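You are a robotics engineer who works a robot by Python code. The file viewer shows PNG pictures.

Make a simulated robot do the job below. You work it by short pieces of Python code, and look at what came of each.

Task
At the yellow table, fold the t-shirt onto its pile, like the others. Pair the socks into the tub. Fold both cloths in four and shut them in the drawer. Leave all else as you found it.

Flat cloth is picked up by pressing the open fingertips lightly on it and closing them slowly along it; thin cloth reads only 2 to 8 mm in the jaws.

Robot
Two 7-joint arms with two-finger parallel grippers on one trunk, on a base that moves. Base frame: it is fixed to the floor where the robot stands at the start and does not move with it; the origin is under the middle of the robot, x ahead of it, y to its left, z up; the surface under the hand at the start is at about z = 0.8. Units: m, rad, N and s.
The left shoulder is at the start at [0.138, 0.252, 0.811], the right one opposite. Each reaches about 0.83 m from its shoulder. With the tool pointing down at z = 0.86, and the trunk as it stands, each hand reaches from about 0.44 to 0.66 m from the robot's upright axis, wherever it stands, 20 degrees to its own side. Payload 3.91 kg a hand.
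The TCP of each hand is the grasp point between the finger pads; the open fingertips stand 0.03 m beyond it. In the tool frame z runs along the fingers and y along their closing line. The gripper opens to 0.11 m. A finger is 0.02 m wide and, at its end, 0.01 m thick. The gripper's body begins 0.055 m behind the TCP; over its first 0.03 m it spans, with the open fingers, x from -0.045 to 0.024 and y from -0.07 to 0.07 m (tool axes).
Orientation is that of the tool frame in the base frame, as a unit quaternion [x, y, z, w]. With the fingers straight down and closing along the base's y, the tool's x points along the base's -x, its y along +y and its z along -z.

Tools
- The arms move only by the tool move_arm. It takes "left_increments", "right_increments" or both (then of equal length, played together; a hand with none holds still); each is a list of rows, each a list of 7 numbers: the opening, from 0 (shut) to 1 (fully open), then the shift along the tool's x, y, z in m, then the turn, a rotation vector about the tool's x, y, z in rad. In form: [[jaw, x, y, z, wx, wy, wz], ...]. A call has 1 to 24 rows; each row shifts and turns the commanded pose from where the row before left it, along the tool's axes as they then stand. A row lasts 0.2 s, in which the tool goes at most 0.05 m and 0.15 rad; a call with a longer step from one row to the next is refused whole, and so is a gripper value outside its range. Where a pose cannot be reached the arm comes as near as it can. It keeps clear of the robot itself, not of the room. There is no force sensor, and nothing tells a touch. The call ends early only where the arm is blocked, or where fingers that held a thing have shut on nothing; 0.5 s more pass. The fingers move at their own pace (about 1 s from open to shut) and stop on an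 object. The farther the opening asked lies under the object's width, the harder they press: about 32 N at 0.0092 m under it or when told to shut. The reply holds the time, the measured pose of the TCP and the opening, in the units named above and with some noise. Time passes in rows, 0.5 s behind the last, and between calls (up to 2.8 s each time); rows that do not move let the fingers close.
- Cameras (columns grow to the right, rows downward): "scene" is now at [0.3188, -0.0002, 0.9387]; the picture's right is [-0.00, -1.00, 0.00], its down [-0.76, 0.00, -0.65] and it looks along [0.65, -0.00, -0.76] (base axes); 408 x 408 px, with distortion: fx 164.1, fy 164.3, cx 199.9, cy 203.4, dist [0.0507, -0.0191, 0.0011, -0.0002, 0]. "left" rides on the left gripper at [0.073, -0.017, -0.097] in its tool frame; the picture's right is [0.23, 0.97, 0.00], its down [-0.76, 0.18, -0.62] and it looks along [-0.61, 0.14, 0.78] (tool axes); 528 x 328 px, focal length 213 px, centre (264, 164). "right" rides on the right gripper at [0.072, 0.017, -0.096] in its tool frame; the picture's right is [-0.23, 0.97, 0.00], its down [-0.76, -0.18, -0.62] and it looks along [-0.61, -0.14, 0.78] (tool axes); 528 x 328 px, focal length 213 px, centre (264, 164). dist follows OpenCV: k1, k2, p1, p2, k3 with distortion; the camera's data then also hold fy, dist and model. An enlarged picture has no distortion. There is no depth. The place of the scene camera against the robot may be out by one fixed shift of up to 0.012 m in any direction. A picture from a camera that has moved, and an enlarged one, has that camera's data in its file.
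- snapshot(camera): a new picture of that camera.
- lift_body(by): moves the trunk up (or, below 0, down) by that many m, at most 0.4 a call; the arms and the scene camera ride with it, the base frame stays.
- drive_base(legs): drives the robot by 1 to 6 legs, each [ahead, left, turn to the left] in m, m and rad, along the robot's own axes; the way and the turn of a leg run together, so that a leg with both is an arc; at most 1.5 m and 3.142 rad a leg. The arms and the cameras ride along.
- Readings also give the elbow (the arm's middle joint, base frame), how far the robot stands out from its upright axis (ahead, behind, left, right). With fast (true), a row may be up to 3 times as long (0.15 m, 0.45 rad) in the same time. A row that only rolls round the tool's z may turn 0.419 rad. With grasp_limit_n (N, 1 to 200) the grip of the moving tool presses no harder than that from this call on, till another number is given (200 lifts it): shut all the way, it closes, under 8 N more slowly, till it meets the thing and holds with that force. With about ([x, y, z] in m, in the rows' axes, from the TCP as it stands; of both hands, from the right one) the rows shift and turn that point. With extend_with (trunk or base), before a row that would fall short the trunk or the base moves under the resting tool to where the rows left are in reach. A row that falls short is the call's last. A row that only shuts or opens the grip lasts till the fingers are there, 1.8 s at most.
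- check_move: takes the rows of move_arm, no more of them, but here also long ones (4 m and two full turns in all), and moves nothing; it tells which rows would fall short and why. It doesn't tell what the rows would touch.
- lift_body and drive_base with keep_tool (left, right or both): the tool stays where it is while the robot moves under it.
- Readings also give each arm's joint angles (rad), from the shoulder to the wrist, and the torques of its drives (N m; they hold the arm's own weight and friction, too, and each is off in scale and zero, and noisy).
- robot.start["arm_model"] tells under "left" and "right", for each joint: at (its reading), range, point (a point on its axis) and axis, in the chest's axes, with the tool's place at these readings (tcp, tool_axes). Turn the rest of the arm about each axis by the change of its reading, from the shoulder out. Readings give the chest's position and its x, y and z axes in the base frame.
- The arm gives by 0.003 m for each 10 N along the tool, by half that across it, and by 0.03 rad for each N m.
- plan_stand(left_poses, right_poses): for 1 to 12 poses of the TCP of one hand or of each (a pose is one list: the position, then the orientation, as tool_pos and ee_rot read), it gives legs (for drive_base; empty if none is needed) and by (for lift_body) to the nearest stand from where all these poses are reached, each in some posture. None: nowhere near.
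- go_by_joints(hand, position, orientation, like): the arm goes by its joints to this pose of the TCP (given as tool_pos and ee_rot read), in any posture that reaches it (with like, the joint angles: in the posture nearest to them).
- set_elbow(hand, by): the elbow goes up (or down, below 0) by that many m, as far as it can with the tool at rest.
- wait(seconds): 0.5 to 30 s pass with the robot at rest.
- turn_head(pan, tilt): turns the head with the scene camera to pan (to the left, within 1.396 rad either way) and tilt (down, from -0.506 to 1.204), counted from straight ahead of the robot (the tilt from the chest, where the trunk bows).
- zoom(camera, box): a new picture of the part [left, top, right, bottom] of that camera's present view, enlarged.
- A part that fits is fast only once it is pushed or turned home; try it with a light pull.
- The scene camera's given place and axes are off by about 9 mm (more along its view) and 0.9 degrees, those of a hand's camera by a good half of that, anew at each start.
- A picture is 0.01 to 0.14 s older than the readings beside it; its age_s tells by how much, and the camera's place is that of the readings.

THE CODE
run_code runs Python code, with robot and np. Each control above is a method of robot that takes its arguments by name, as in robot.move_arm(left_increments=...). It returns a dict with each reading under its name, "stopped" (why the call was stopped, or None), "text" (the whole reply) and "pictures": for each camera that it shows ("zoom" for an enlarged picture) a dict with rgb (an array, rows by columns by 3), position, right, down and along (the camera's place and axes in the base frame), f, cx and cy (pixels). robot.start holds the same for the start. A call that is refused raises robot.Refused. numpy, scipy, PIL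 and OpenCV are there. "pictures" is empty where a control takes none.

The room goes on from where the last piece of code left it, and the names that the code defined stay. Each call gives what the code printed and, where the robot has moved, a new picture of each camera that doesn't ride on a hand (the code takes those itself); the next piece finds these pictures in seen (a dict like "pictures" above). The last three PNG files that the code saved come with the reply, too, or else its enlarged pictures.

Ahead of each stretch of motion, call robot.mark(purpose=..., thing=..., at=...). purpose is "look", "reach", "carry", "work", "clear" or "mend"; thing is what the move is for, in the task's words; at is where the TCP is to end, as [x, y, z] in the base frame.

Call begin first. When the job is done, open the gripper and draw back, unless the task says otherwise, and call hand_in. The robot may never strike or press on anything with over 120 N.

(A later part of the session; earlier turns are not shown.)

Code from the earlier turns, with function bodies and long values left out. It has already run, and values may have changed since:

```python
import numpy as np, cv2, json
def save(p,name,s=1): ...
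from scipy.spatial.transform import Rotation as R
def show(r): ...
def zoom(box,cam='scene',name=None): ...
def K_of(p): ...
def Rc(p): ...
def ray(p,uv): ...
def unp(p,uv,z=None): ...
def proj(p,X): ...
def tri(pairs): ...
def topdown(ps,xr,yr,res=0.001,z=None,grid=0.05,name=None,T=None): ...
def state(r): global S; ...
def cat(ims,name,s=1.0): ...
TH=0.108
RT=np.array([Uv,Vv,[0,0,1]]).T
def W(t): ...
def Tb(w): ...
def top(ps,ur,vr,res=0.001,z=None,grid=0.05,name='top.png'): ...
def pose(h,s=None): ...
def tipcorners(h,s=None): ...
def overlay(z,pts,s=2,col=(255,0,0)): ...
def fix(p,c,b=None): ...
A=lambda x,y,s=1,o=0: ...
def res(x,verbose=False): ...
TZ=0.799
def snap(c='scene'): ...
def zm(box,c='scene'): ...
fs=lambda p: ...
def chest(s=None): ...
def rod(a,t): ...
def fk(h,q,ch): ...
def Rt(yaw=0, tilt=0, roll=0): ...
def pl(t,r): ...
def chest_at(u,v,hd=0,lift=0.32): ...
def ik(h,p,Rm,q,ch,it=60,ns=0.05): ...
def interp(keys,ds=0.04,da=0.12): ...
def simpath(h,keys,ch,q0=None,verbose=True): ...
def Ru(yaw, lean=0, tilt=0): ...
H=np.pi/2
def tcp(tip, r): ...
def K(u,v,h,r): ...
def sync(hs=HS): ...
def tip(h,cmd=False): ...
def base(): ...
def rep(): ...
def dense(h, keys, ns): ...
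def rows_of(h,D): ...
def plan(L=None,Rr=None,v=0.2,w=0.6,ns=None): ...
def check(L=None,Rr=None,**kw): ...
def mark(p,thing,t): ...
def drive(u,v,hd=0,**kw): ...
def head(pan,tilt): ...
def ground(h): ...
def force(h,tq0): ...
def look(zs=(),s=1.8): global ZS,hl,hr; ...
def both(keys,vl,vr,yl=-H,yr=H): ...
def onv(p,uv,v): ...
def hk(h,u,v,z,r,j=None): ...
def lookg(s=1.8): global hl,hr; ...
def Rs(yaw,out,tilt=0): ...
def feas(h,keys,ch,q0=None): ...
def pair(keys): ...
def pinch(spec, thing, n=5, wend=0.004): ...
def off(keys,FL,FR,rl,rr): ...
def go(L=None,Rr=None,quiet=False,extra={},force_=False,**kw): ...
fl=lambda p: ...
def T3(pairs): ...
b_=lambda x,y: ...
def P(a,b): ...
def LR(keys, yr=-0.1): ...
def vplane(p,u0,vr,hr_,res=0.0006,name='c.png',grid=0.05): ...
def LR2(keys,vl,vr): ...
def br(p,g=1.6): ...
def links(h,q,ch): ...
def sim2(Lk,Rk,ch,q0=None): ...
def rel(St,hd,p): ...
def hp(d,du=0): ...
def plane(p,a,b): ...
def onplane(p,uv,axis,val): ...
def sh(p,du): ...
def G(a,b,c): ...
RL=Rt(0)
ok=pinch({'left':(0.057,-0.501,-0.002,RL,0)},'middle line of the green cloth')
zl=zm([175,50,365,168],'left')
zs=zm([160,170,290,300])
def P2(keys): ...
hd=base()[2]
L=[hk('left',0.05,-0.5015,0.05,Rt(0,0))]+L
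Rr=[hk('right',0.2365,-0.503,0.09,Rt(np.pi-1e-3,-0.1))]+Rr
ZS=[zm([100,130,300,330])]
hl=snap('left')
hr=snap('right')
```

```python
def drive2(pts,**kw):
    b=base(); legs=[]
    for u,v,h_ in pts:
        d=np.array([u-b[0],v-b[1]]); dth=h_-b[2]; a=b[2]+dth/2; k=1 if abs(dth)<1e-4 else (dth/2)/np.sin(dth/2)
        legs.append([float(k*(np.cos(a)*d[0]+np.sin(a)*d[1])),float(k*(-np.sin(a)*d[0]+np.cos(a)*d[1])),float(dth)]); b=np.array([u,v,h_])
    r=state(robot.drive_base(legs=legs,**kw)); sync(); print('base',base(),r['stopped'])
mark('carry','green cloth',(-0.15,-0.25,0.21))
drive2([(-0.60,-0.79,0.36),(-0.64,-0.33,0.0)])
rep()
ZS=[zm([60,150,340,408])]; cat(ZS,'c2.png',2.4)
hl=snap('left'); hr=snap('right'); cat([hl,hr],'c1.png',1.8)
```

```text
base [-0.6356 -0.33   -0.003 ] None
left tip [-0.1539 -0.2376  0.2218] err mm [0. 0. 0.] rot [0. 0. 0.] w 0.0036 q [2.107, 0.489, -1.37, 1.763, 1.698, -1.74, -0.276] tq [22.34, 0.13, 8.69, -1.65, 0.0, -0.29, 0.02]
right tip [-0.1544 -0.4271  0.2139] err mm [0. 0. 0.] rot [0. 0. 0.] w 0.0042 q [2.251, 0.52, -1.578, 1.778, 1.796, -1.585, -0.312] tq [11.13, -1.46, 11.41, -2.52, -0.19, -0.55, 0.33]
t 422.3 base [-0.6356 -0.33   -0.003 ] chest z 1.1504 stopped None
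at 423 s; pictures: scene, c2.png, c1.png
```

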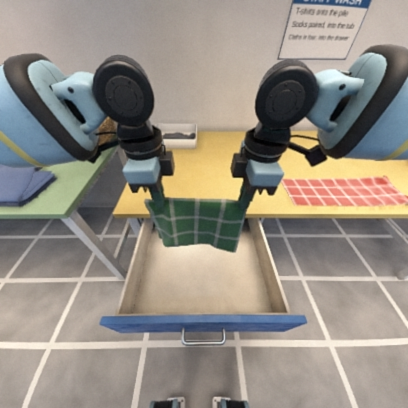

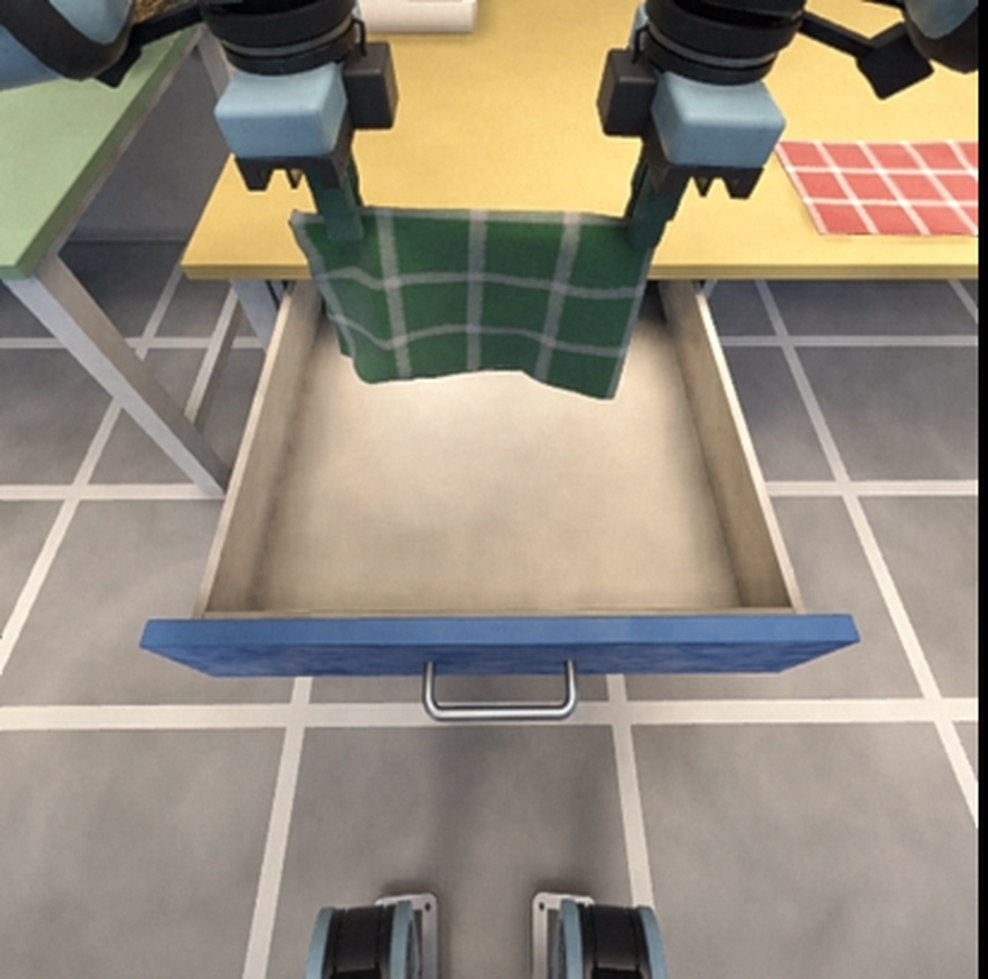

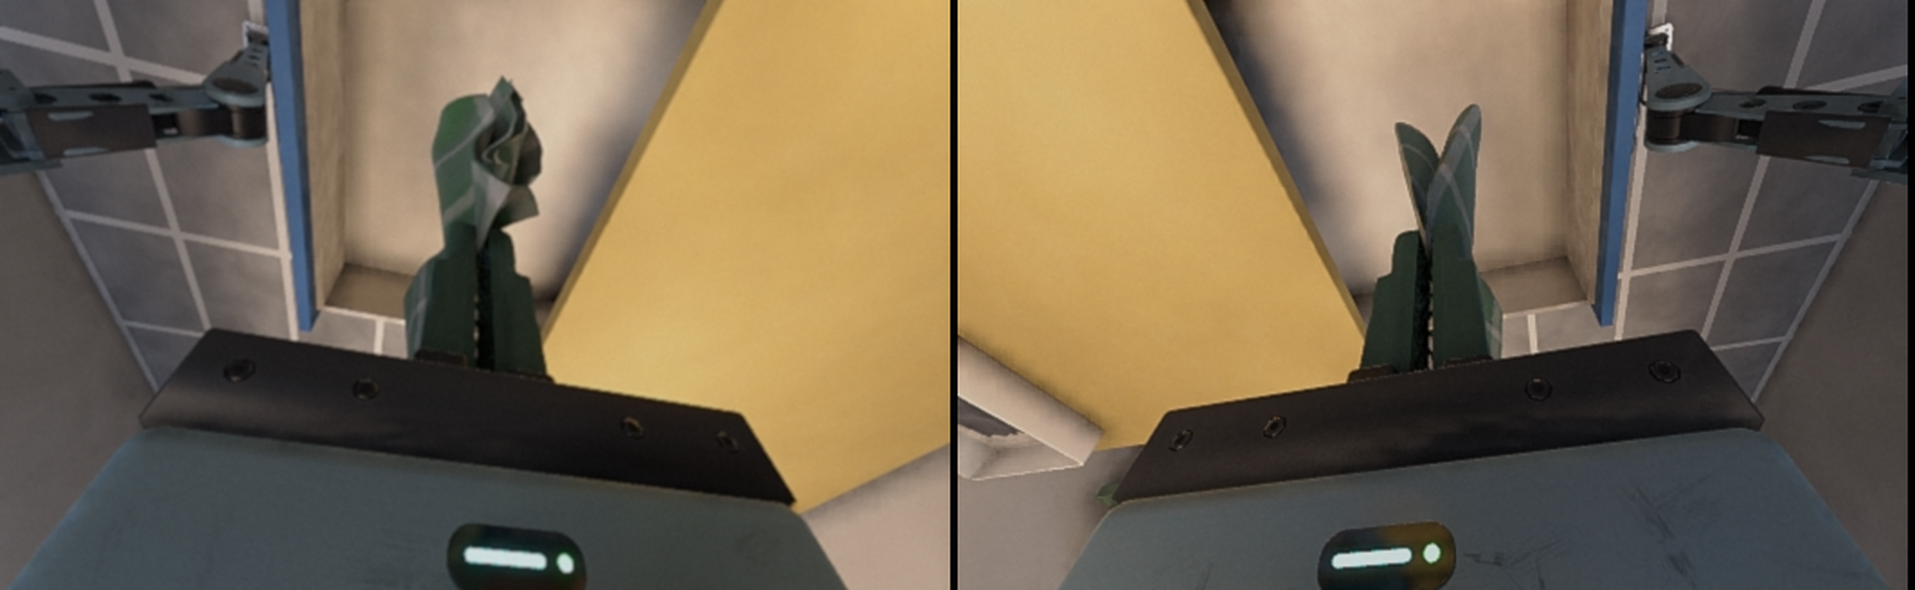

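```python
Zs=ZS[0]
for n,a,p,b in [('left top',(205,612),hr,(1578-957.6,302)),('right top',(790,607),hl,(326,306))]:
    print(n,end=' '); T3([(Zs,np.array(a)/2.4),(p,np.array(b)/1.8)])
print('floor corners',onplane(hr,np.array([1565-957.6,258])/1.8,1,-0.10),onplane(hl,np.array([345,264])/1.8,1,-0.58))
print('floor edges',onplane(Zs,np.array([255,600])/2.4,2,0.612),onplane(Zs,np.array([740,598])/2.4,2,0.612),onplane(Zs,np.array([322,320])/2.4,2,0.612),onplane(Zs,np.array([666,320])/2.4,2,0.612))
print('wall tops',onplane(Zs,np.array([205,612])/2.4,2,0.733),onplane(Zs,np.array([296,285])/2.4,2,0.733),onplane(Zs,np.array([790,607])/2.4,2,0.733),onplane(Zs,np.array([694,285])/2.4,2,0.733))
cu=Tb(hr['position']); print('cam',cu,'tip',tip('right')+[0,0,TZ])
for uv in [(882,100),(933,72),(857,65)]:
    print([ (onplane(Zs,np.array(uv)/2.4,0,cu[0]+d)-tip('right')-[0,0,TZ]).round(3) for d in (-0.017,0.017)])
print('cloth left edge',onplane(Zs,np.array([292,212])/2.4,0,-0.154),onplane(Zs,np.array([345,352])/2.4,0,-0.145),'right',onplane(Zs,np.array([612,398])/2.4,0,-0.17))
```

```text
left top [-0.3077 -0.0882 -0.0827] [array([-1.3, -2.4]), array([ 1.3, -1.6])]
right top [-0.3111 -0.5834 -0.0774] [array([ 0.2, -0.3]), array([-0.2, -0.2])]
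floor corners [-0.3094 -0.1     0.6262] [-0.31   -0.58    0.6188]
floor edges [-0.2829 -0.097   0.612 ] [-0.2833 -0.5842  0.612 ] [ 0.053  -0.1004  0.612 ] [ 0.0527 -0.5815  0.612 ]
wall tops [-0.315  -0.0989  0.733 ] [ 0.0204 -0.0992  0.733 ] [-0.3137 -0.5777  0.733 ] [ 0.0205 -0.5811  0.733 ]
cam [-0.1723 -0.5145  1.1459] tip [-0.1544 -0.4271  1.0129]
[array([-0.035, -0.082,  0.128]), array([-0.001, -0.11 ,  0.105])]
[array([-0.035, -0.098,  0.143]), array([-0.001, -0.127,  0.122])]
[array([-0.035, -0.062,  0.147]), array([-0.001, -0.086,  0.126])]
cloth left edge [-0.154  -0.2036  1.0323] [-0.145  -0.205   0.8514] right [-0.17   -0.4393  0.8153]
at 423 s; pictures: none, as the robot has not moved
```

```python
cv=-0.245
L,Rr=P2([(-0.245,-0.28,0.115,H,0.19,-0.03,0.05,0),(-0.283,cv,0.01,H,0.19,-0.1,0.05,-0.05),(-0.272,cv,-0.045,H,0.19,-0.12,0.05,-0.1),(-0.20,cv,-0.12,H,0.19,-0.15,0.05,-0.17),(-0.118,cv,-0.167,H,0.19,-0.15,0.05,-0.2)])
mark('carry','green cloth',L[-1])
go(L,Rr,v=[0.18,0.17,0.13,0.14,0.12])
ZS=[zm([100,190,280,370])]; cat(ZS,'c2.png',2.4)
hl=snap('left'); hr=snap('right'); cat([hl,hr],'c1.png',1.8)
```

```text
left tip [-0.1182 -0.1508 -0.1579] err mm [ 0.  -0.8  2.8] rot [0.    0.006 0.006] w 0.0039 q [1.564, 0.314, -1.689, 1.045, 1.342, -1.382, -0.773] tq [20.35, 0.66, 4.84, -0.14, -0.31, 0.46, 0.12]
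right tip [-0.1187 -0.3387 -0.166 ] err mm [-0.7  1.3  1. ] rot [-0.001  0.     0.001] w 0.0042 q [1.573, -0.052, -1.785, 0.702, 1.59, -1.213, -0.801] tq [12.23, -5.05, 6.11, 0.15, -0.05, -0.28, 0.31]
t 428.0 base [-0.6356 -0.3298 -0.003 ] chest z 1.1506 stopped None
at 428 s; pictures: scene, c2.png, c1.png
```

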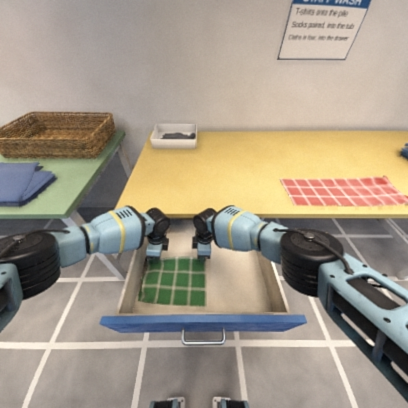

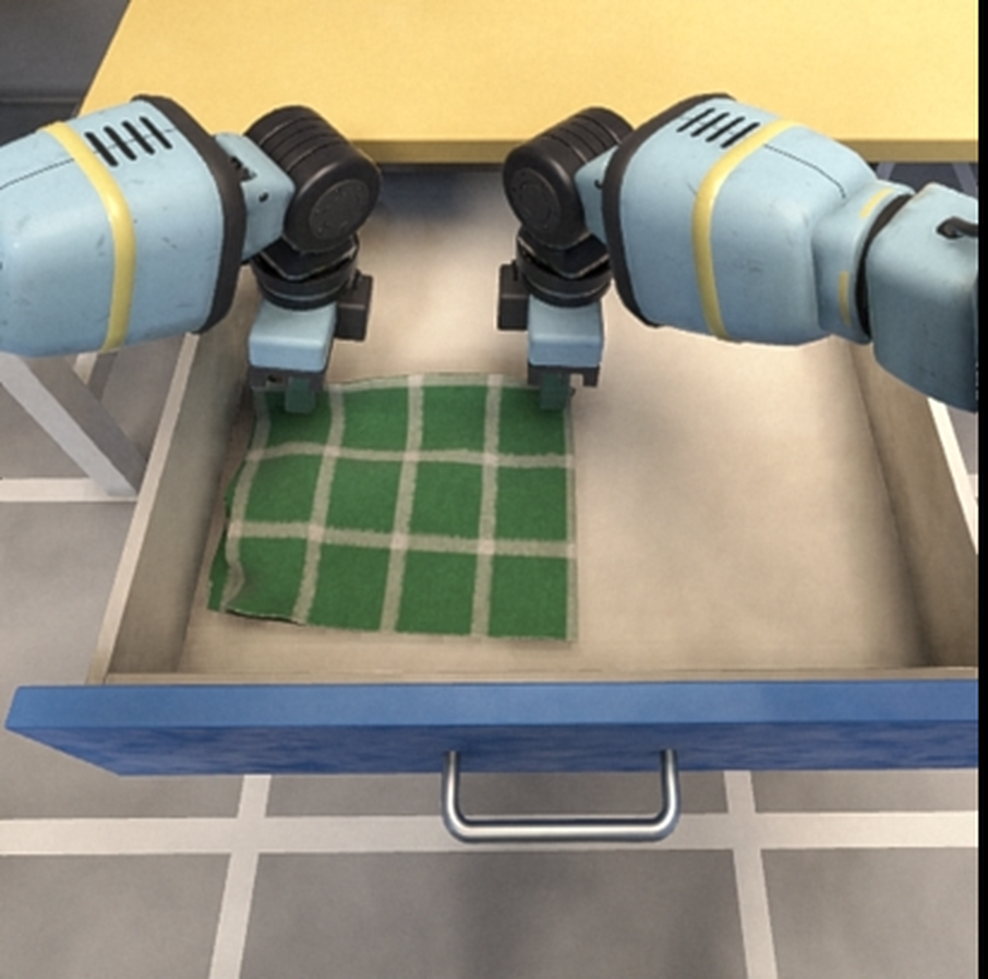

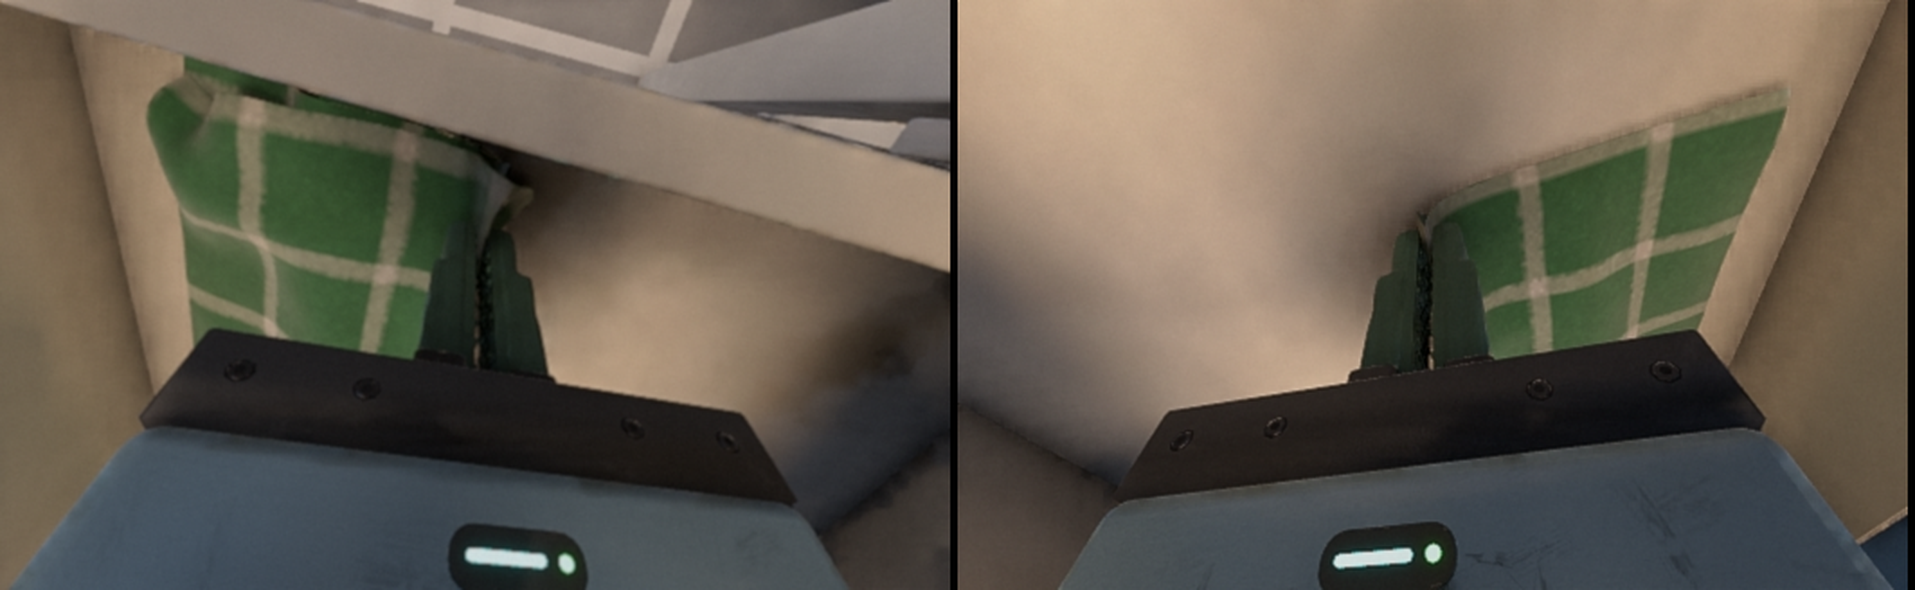

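```python
T3([(ZS[0],np.array([576,640])/2.4),(hr,np.array([1789-957.6,86])/1.8)]); T3([(ZS[0],np.array([485,547])/2.4),(hr,np.array([1645-957.6,250])/1.8)]); T3([(ZS[0],np.array([315,533])/2.4),(hl,np.array([262,248])/1.8)])
L,Rr=P2([(-0.118,cv,-0.161,H,0.19,-0.15,0.05,-0.2,0.026),(-0.108,cv,-0.135,H,0.19,-0.15,0.05,-0.13,0.03),(-0.125,cv,-0.05,H,0.19,-0.08,0.05,0,0.04)])
L+=[hk('left',-0.17,-0.15,0.04,Ru(-H-0.1),0.048),hk('left',-0.17,-0.17,0.13,Ru(-H-0.4),0.048)]; Rr+=[hk('right',-0.19,-0.40,0.04,Ru(H-0.2),0.048),hk('right',-0.24,-0.47,0.13,Ru(H-0.7),0.048)]
mark('clear','green cloth',L[-1])
go(L,Rr,ns=[2,2,None,None,None])
ZS=[zm([120,230,230,340])]; cat(ZS,'c2.png',2.4)
hl=snap('left'); hr=snap('right'); cat([hl,hr],'c1.png',1.8)
```

```text
[-0.2777 -0.354  -0.1755] [array([0.9, 0.4]), array([-1.3,  2.3])]
[-0.2222 -0.2926 -0.1742] [array([0.5, 0.5]), array([-0.7,  1.2])]
[-0.2149 -0.1776 -0.1612] [array([ 0.9, -0.7]), array([-1.2, -1.8])]
left tip [-0.1707 -0.1694  0.1363] err mm [-0.7  0.6  0.1] rot [-0.001 -0.003  0.003] w 0.048 q [2.005, 0.693, -1.499, 1.946, 1.571, -1.628, -0.712] tq [20.93, -0.6, 8.85, -1.14, 0.06, -0.13, -0.04]
right tip [-0.2402 -0.4697  0.1295] err mm [-0.1  0.2 -0.5] rot [ 0.003  0.003 -0.001] w 0.0477 q [2.197, 0.696, -1.733, 2.182, 1.649, -1.45, 0.599] tq [10.07, -2.84, 10.89, -1.71, -0.01, -0.43, 0.23]
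t 432.0 base [-0.6356 -0.3298 -0.003 ] chest z 1.1505 stopped None
at 432 s; pictures: scene, c2.png, c1.png
```

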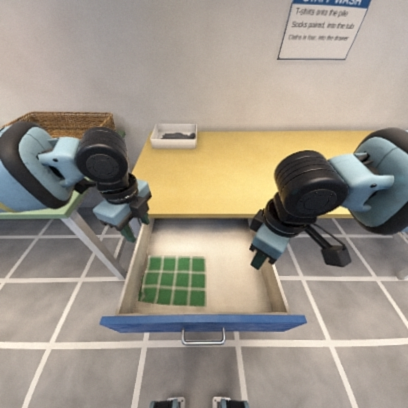

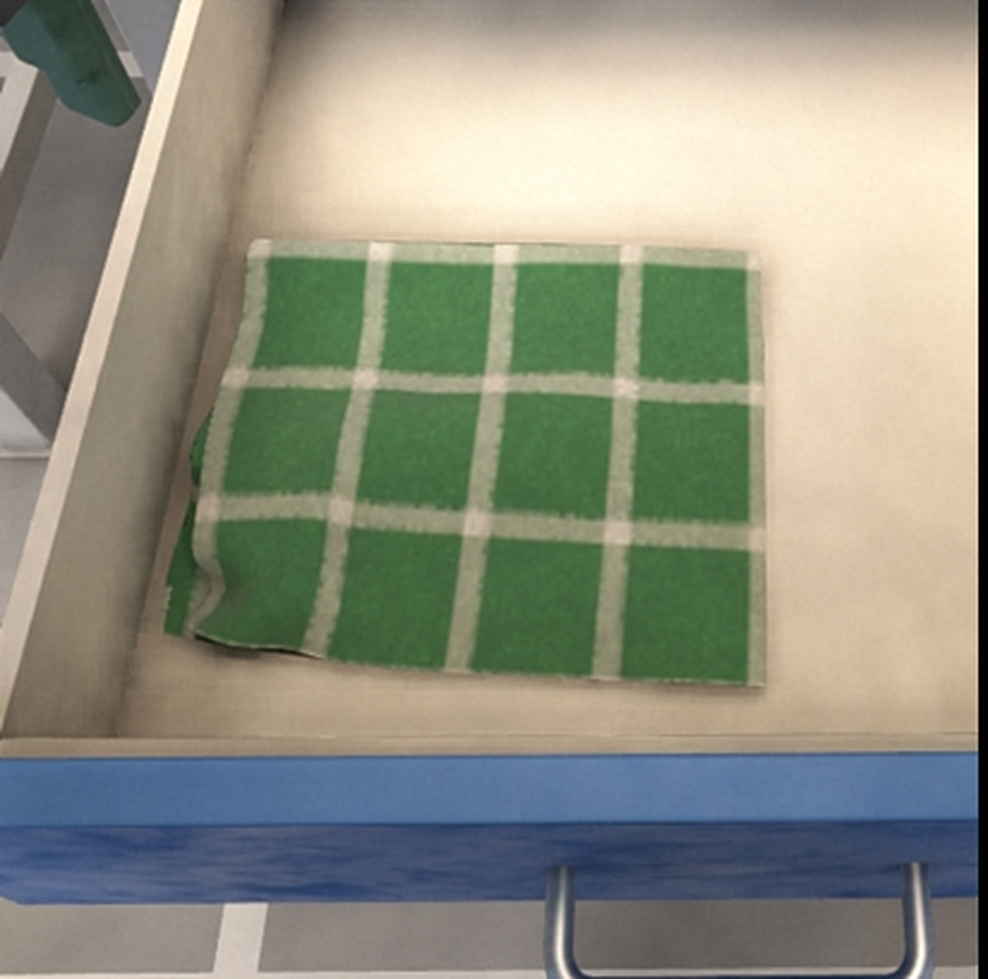

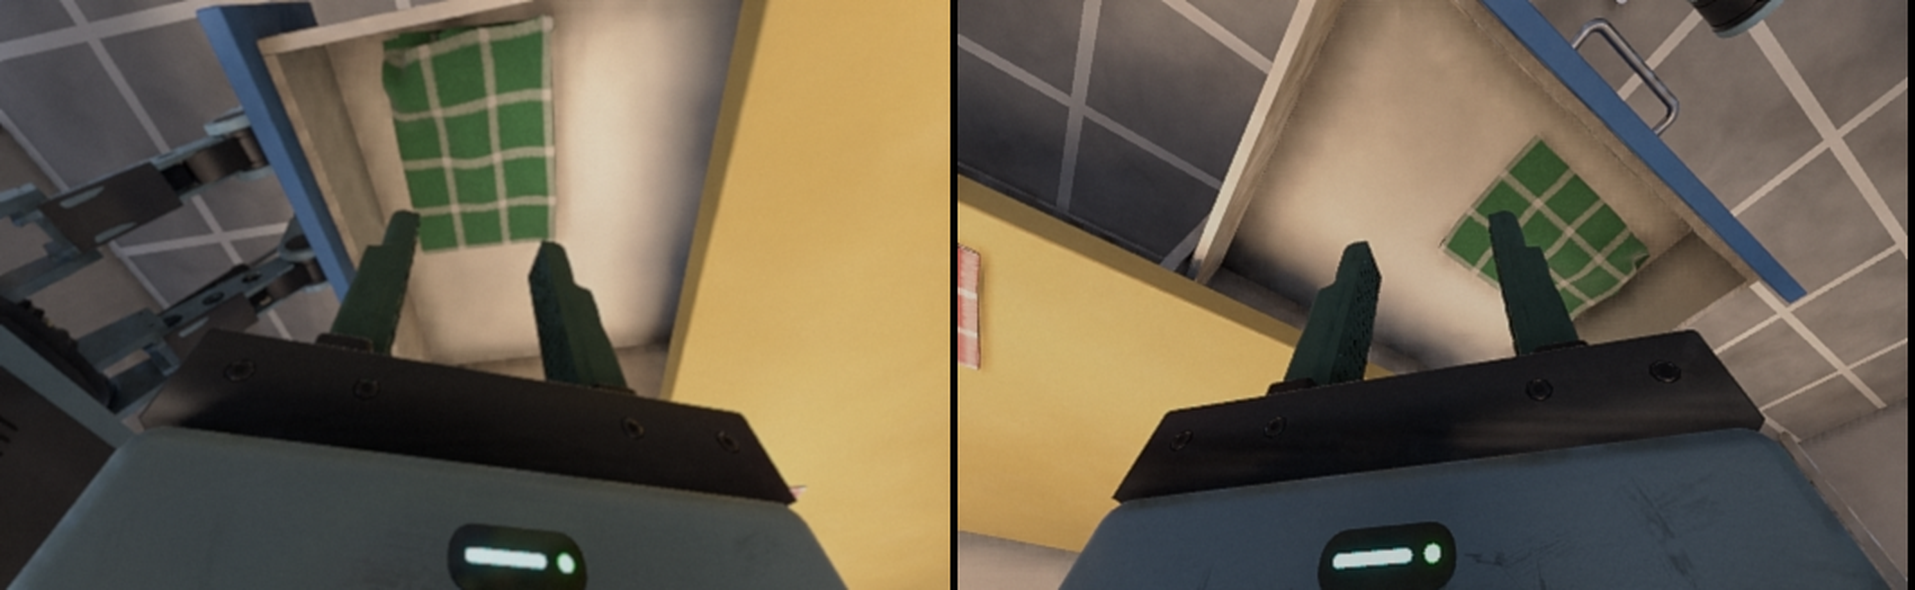

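```python
zl=zm([195,0,285,56],'left'); zr=zm([335,115,425,171],'right'); zs=zm([132,275,167,310]); cat([br(zl,1.5),br(zr,1.5)],'a.png',1.8); cat([br(zs,1.3)],'b.png',2.2)
```

```text
at 432 s; pictures: a.png, b.png
```

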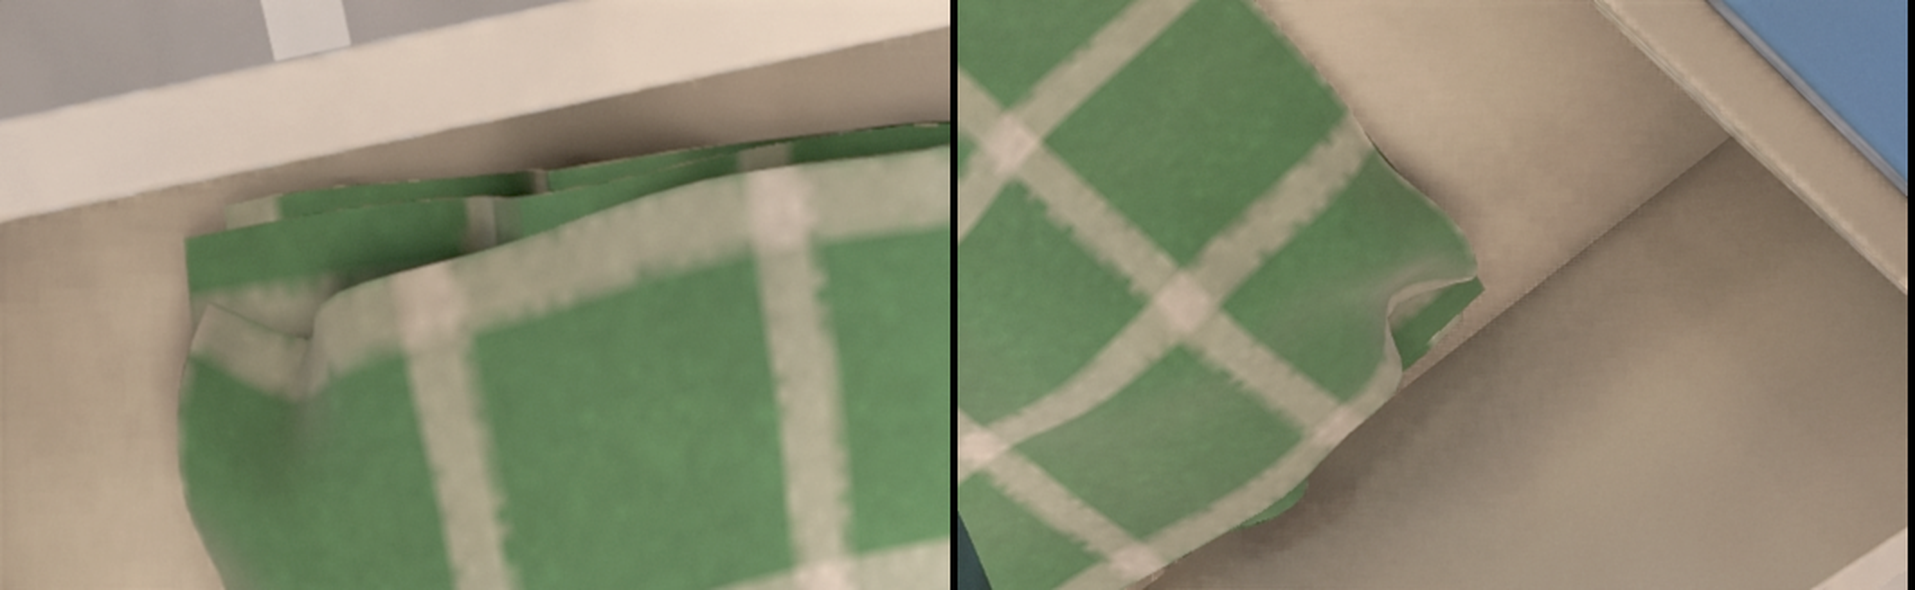

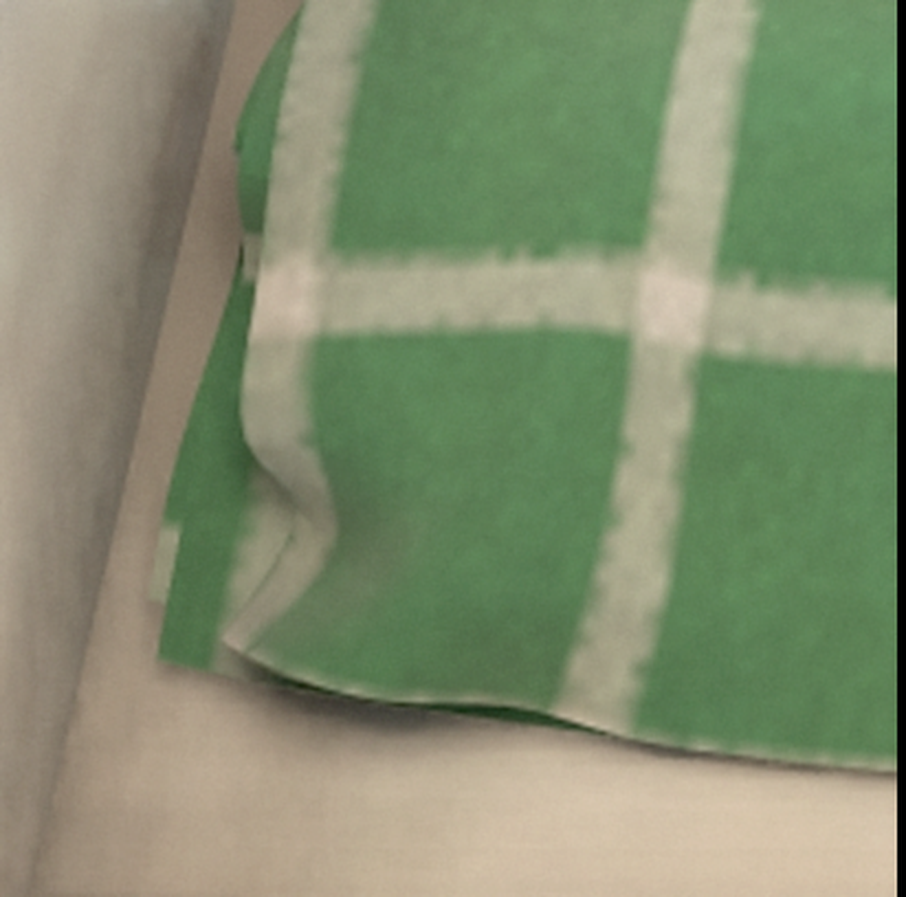

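```python
mark('reach','red cloth',(0.18,-0.87,0.13))
drive2([(-0.61,-0.87,-0.1),(-0.32,-0.90,-0.25)])
rep()
ZS=[zm([90,150,330,390])]
top([ZS[0]],(-0.08,0.36),(-1.26,-0.66),0.0005,TZ+0.001,0.02,'top.png'); None
```

```text
base [-0.3289 -0.9033 -0.266 ] None
left tip [ 0.164  -0.8711  0.1358] err mm [0. 0. 0.] rot [0. 0. 0.] w 0.048 q [2.005, 0.691, -1.499, 1.944, 1.571, -1.628, -0.712] tq [20.26, 0.12, 8.76, -0.76, 0.04, -0.07, 0.04]
right tip [ 0.018  -1.1423  0.1297] err mm [0. 0. 0.] rot [0. 0. 0.] w 0.0477 q [2.197, 0.695, -1.733, 2.183, 1.648, -1.45, 0.599] tq [9.54, -2.93, 10.73, -1.39, -0.07, -0.36, 0.25]
t 439.2 base [-0.3289 -0.9033 -0.266 ] chest z 1.1507 stopped None
at 439 s; pictures: scene, top.png
```

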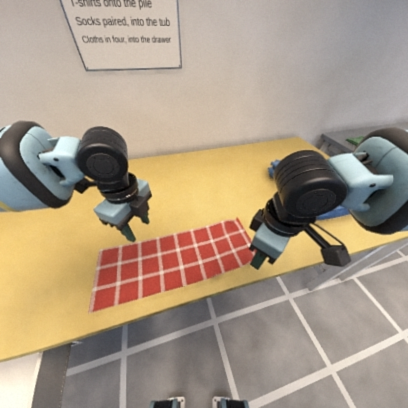

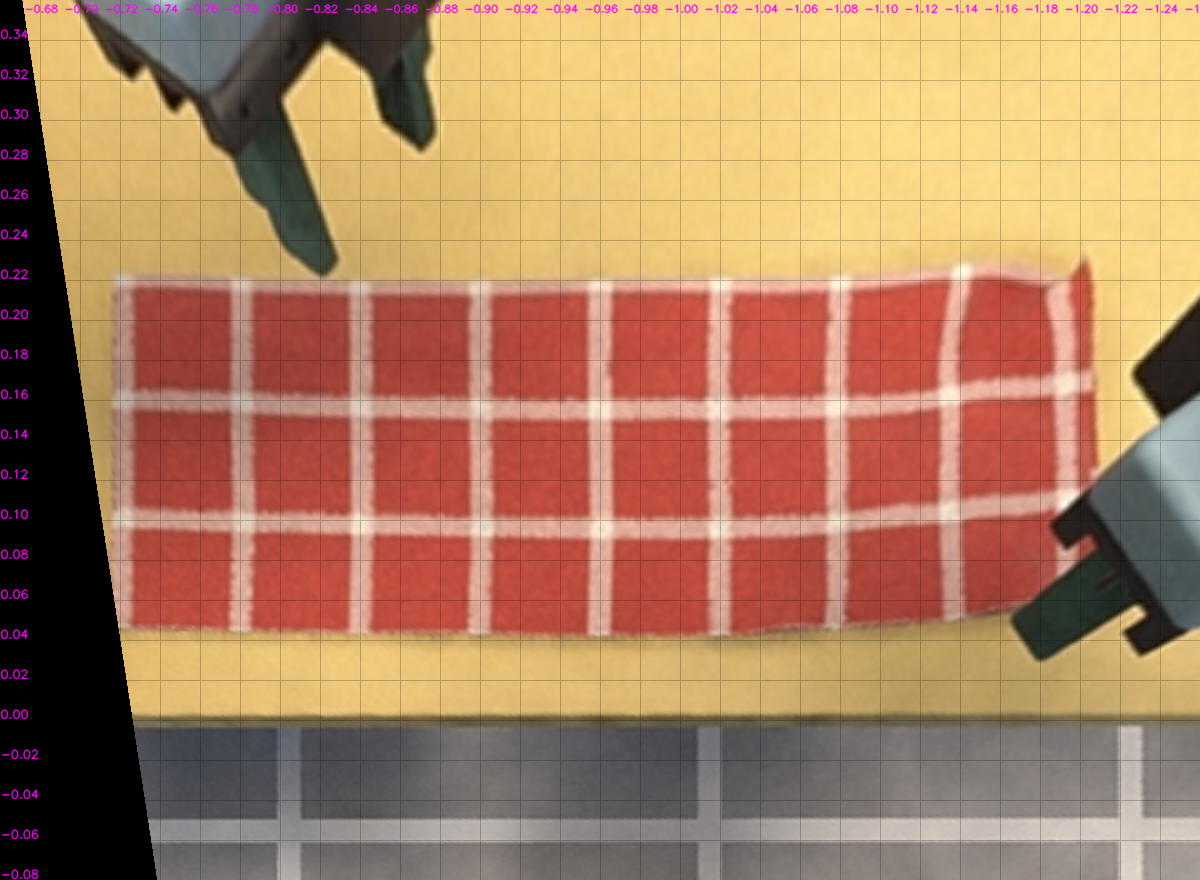

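```python
RL=Rt(-np.pi+1e-3); RR=Rt(0); vm=-0.9625
L=[hk('left',0.198,-0.945,0.075,Rt(-2.95),0.048),hk('left',0.204,vm,0.022,RL,0.048)]
Rr=[hk('right',0.04,-1.02,0.09,Rt(0.2,0.15),0.05),hk('right',0.055,vm,0.055,Rt(0,0.2),0.05)]
mark('reach','middle line of the red cloth',(0.204,vm,0.0))
go(L,Rr,v=[0.18,0.13],w=0.7)
lookg()
```

```text
left tip [ 0.2035 -0.9617  0.0288] err mm [-0.5  0.7  0.6] rot [ 0.004 -0.     0.003] w 0.048 q [1.864, 0.386, -1.62, 1.538, 1.419, -1.461, -1.709] tq [23.1, -0.16, 8.95, 0.4, -0.01, -0.05, -0.02]
right tip [ 0.0543 -0.9621  0.0555] err mm [-0.6  0.3  0.5] rot [0.001 0.001 0.001] w 0.0507 q [2.037, 0.127, -1.799, 1.979, 1.281, -1.367, 1.639] tq [10.13, -3.13, 11.54, -0.65, -0.2, -0.38, 0.22]
t 442.1 base [-0.3286 -0.9034 -0.266 ] chest z 1.1505 stopped None
at 442 s; pictures: scene, c1.png
```

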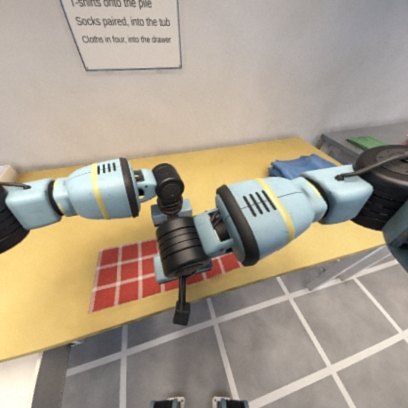

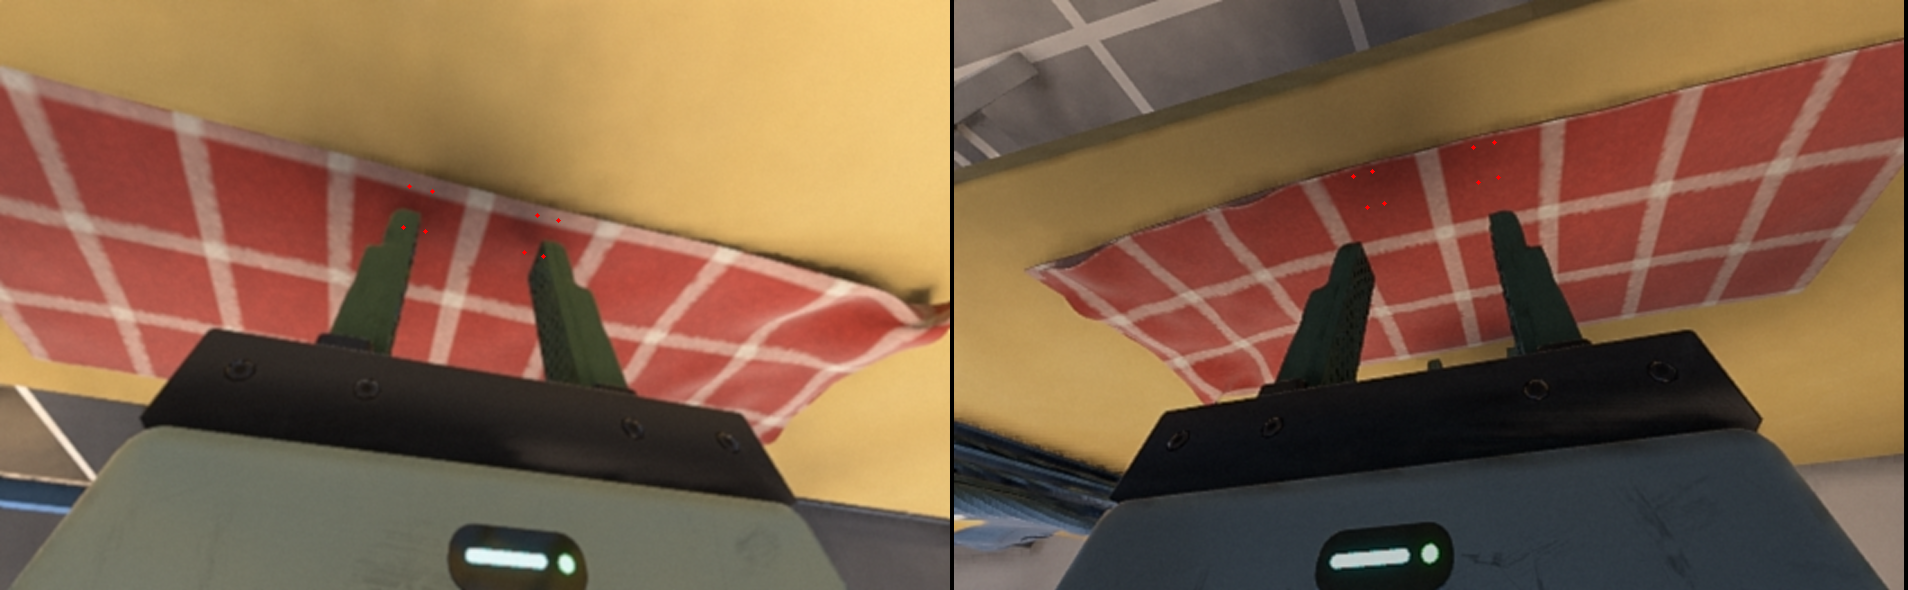

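```python
ok=pinch({'left':(0.204,vm,-0.003,RL,0)},'middle line of the red cloth')
print(ok,S['left_width'])
if ok and S['left_width']>0.003:
    mark('work','raise the middle line of the red cloth',(0.192,vm,0.068))
    go([hk('left',0.203,vm,0.018,Rt(-np.pi+1e-3,0.05)),hk('left',0.192,vm,0.068,Rt(-np.pi+1e-3,0.22))],[hk('right',0.058,vm,0.05,Rt(0,0.18)),hk('right',0.065,vm,0.04,Rt(0,0.15))],ns=[2,4])
hl=snap('left'); hr=snap('right'); cat([hl,hr],'c1.png',1.8); zr=zm([165,40,355,158],'right'); cat([br(zr,1.3)],'a.png',2.4)
top([hr],(0.0,0.16),(-1.08,-0.84),0.00025,TZ+0.002,0.01,'top.png'); None
```

```text
press {'left': np.float64(0.0032)}
left tip [ 0.2035 -0.9619  0.0064] err mm [-0.6  0.7  3.2] rot [-0.004 -0.002 -0.005] w 0.0039 q [1.824, 0.382, -1.628, 1.52, 1.384, -1.424, -1.724] tq [20.13, 0.58, 6.68, -0.11, 0.05, -0.22, 0.05]
right tip [ 0.0543 -0.9619  0.0556] err mm [-0.6  0.5  0.6] rot [0.001 0.001 0.001] w 0.0507 q [2.037, 0.126, -1.799, 1.979, 1.281, -1.367, 1.637] tq [9.99, -2.02, 11.29, -0.64, -0.31, -0.43, 0.26]
t 445.9 base [-0.3286 -0.9034 -0.266 ] chest z 1.1505 stopped None
True 0.0039
left tip [ 0.1916 -0.9611  0.0754] err mm [-0.3  1.3  1.2] rot [ 0.002  0.003 -0.002] w 0.0039 q [1.895, 0.365, -1.527, 1.414, 1.663, -1.607, -1.829] tq [24.47, -0.84, 8.91, 0.41, 0.1, -0.02, 0.09]
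right tip [ 0.0648 -0.962   0.0404] err mm [-0.4  0.5  0.3] rot [ 0.001 -0.007  0.003] w 0.0507 q [2.005, 0.119, -1.808, 1.902, 1.306, -1.347, 1.567] tq [10.26, -2.56, 11.66, 0.2, -0.36, -0.42, 0.32]
t 447.6 base [-0.3286 -0.9034 -0.266 ] chest z 1.1506 stopped None
at 448 s; pictures: scene, c1.png, a.png, top.png
```

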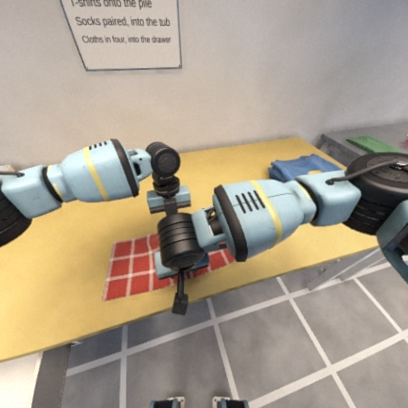

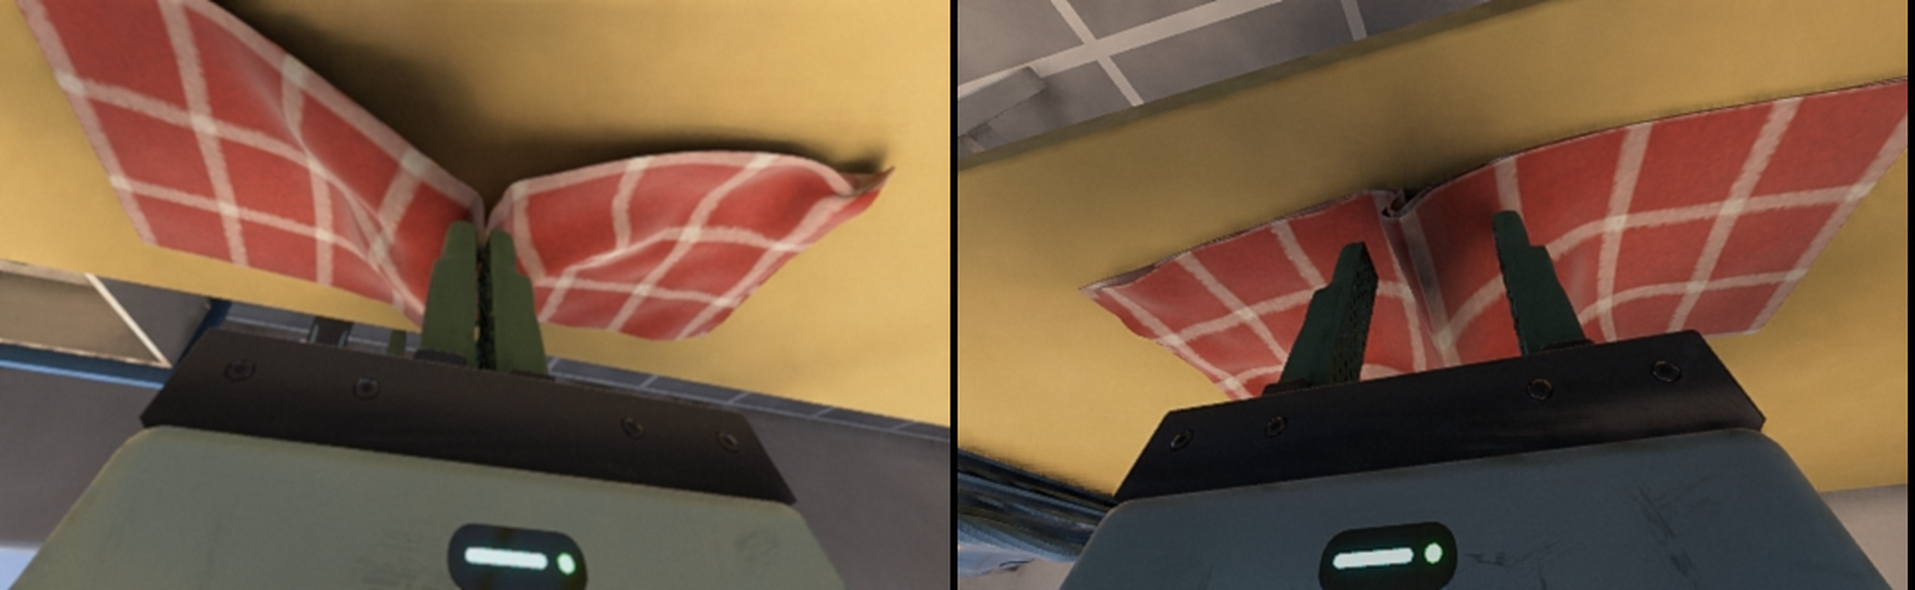

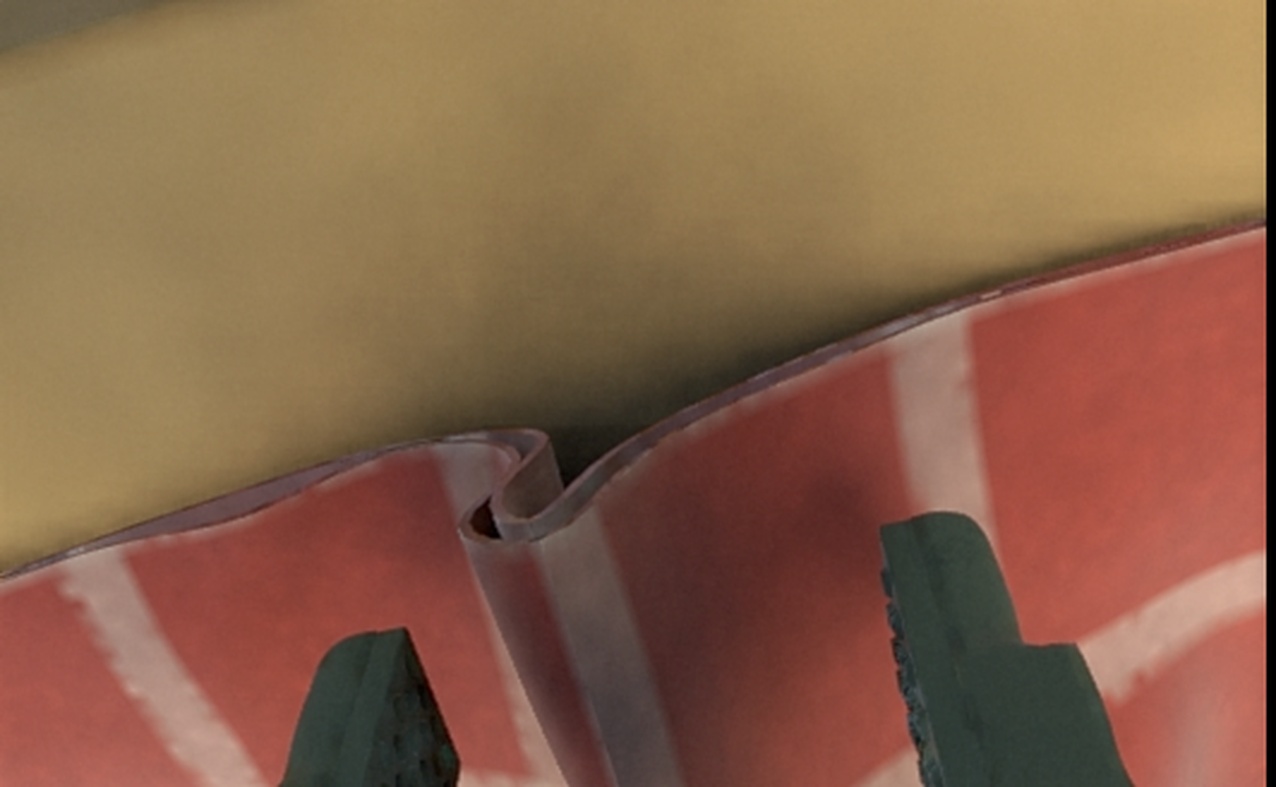

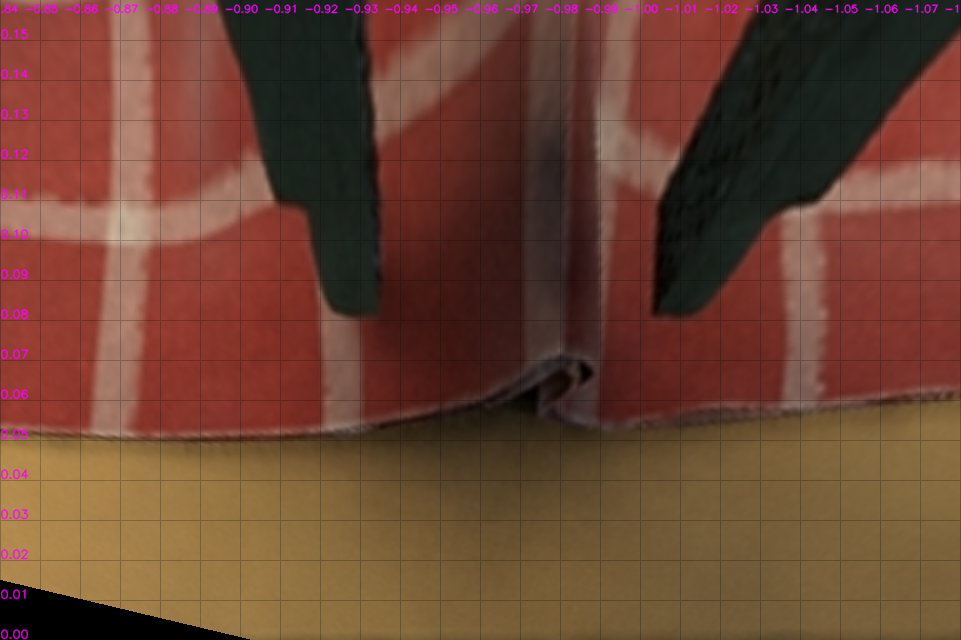

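```python
for n,uv in [('s186',(925,322)),('flank',(760,385)),('flank2',(640,450)),('s246',(565,525)),('top',(500,545)),('overhang',(462,525)),('base',(540,435)),('s306',(465,440)),('s366',(90,555))]:
    print(n,[(onplane(zr,np.array(uv)/2.4,0,u0)-[0,0,TZ]) for u0 in (0.050,0.054)])
```

```text
s186 [array([ 0.05  , -0.9262,  0.0078]), array([ 0.054 , -0.9254,  0.0008])]
flank [array([ 0.05  , -0.9463,  0.0133]), array([ 0.054 , -0.9464,  0.0065])]
flank2 [array([ 0.05  , -0.961 ,  0.0212]), array([ 0.054 , -0.9617,  0.0147])]
s246 [array([ 0.05  , -0.9698,  0.0326]), array([ 0.054 , -0.9709,  0.0267])]
top [array([ 0.05  , -0.9772,  0.0337]), array([ 0.054 , -0.9787,  0.0278])]
overhang [array([ 0.05  , -0.9818,  0.0282]), array([ 0.054 , -0.9836,  0.0221])]
base [array([ 0.05  , -0.973 ,  0.0132]), array([ 0.054 , -0.9743,  0.0064])]
s306 [array([ 0.05  , -0.9825,  0.0105]), array([ 0.054 , -0.9842,  0.0035])]
s366 [array([ 0.05  , -1.0303,  0.017 ]), array([ 0.054 , -1.0343,  0.0104])]
at 448 s; pictures: none, as the robot has not moved
```

```python
RR=Rt(0,0.12)
mark('reach','middle line of the red cloth',(0.069,-0.968,0.003))
go(None,[hk('right',0.068,-0.968,0.025,RR,0.044),hk('right',0.069,-0.968,0.003,RR,0.044)],ns=[2,3],quiet=True)
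mark('work','pinch middle line of the red cloth',(0.069,-0.968,0.003))
go(None,[hk('right',0.069,-0.968,0.003,RR,0.016),hk('right',0.069,-0.968,0.003,RR,0),hk('right',0.069,-0.968,0.003,RR,0)],ns=[4,1,1])
hl=snap('left'); hr=snap('right'); cat([hl,hr],'c1.png',1.8); zr=zm([165,40,355,158],'right'); cat([br(zr,1.3)],'a.png',2.4)
```

```text
left tip [ 0.1911 -0.9618  0.0752] err mm [-0.8  0.7  1. ] rot [-0.     0.001 -0.002] w 0.0039 q [1.895, 0.365, -1.527, 1.417, 1.66, -1.604, -1.826] tq [24.93, -0.13, 8.71, -0.33, 0.15, -0.06, 0.07]
right tip [ 0.0685 -0.9673  0.0045] err mm [-0.6  0.6  1.5] rot [ 0.001 -0.004  0.002] w 0.0084 q [1.937, 0.12, -1.847, 1.838, 1.274, -1.311, 1.518] tq [10.08, -2.82, 10.51, 0.83, -0.04, -0.36, 0.25]
t 456.2 base [-0.3286 -0.9034 -0.266 ] chest z 1.1506 stopped None
at 456 s; pictures: scene, c1.png, a.png
```

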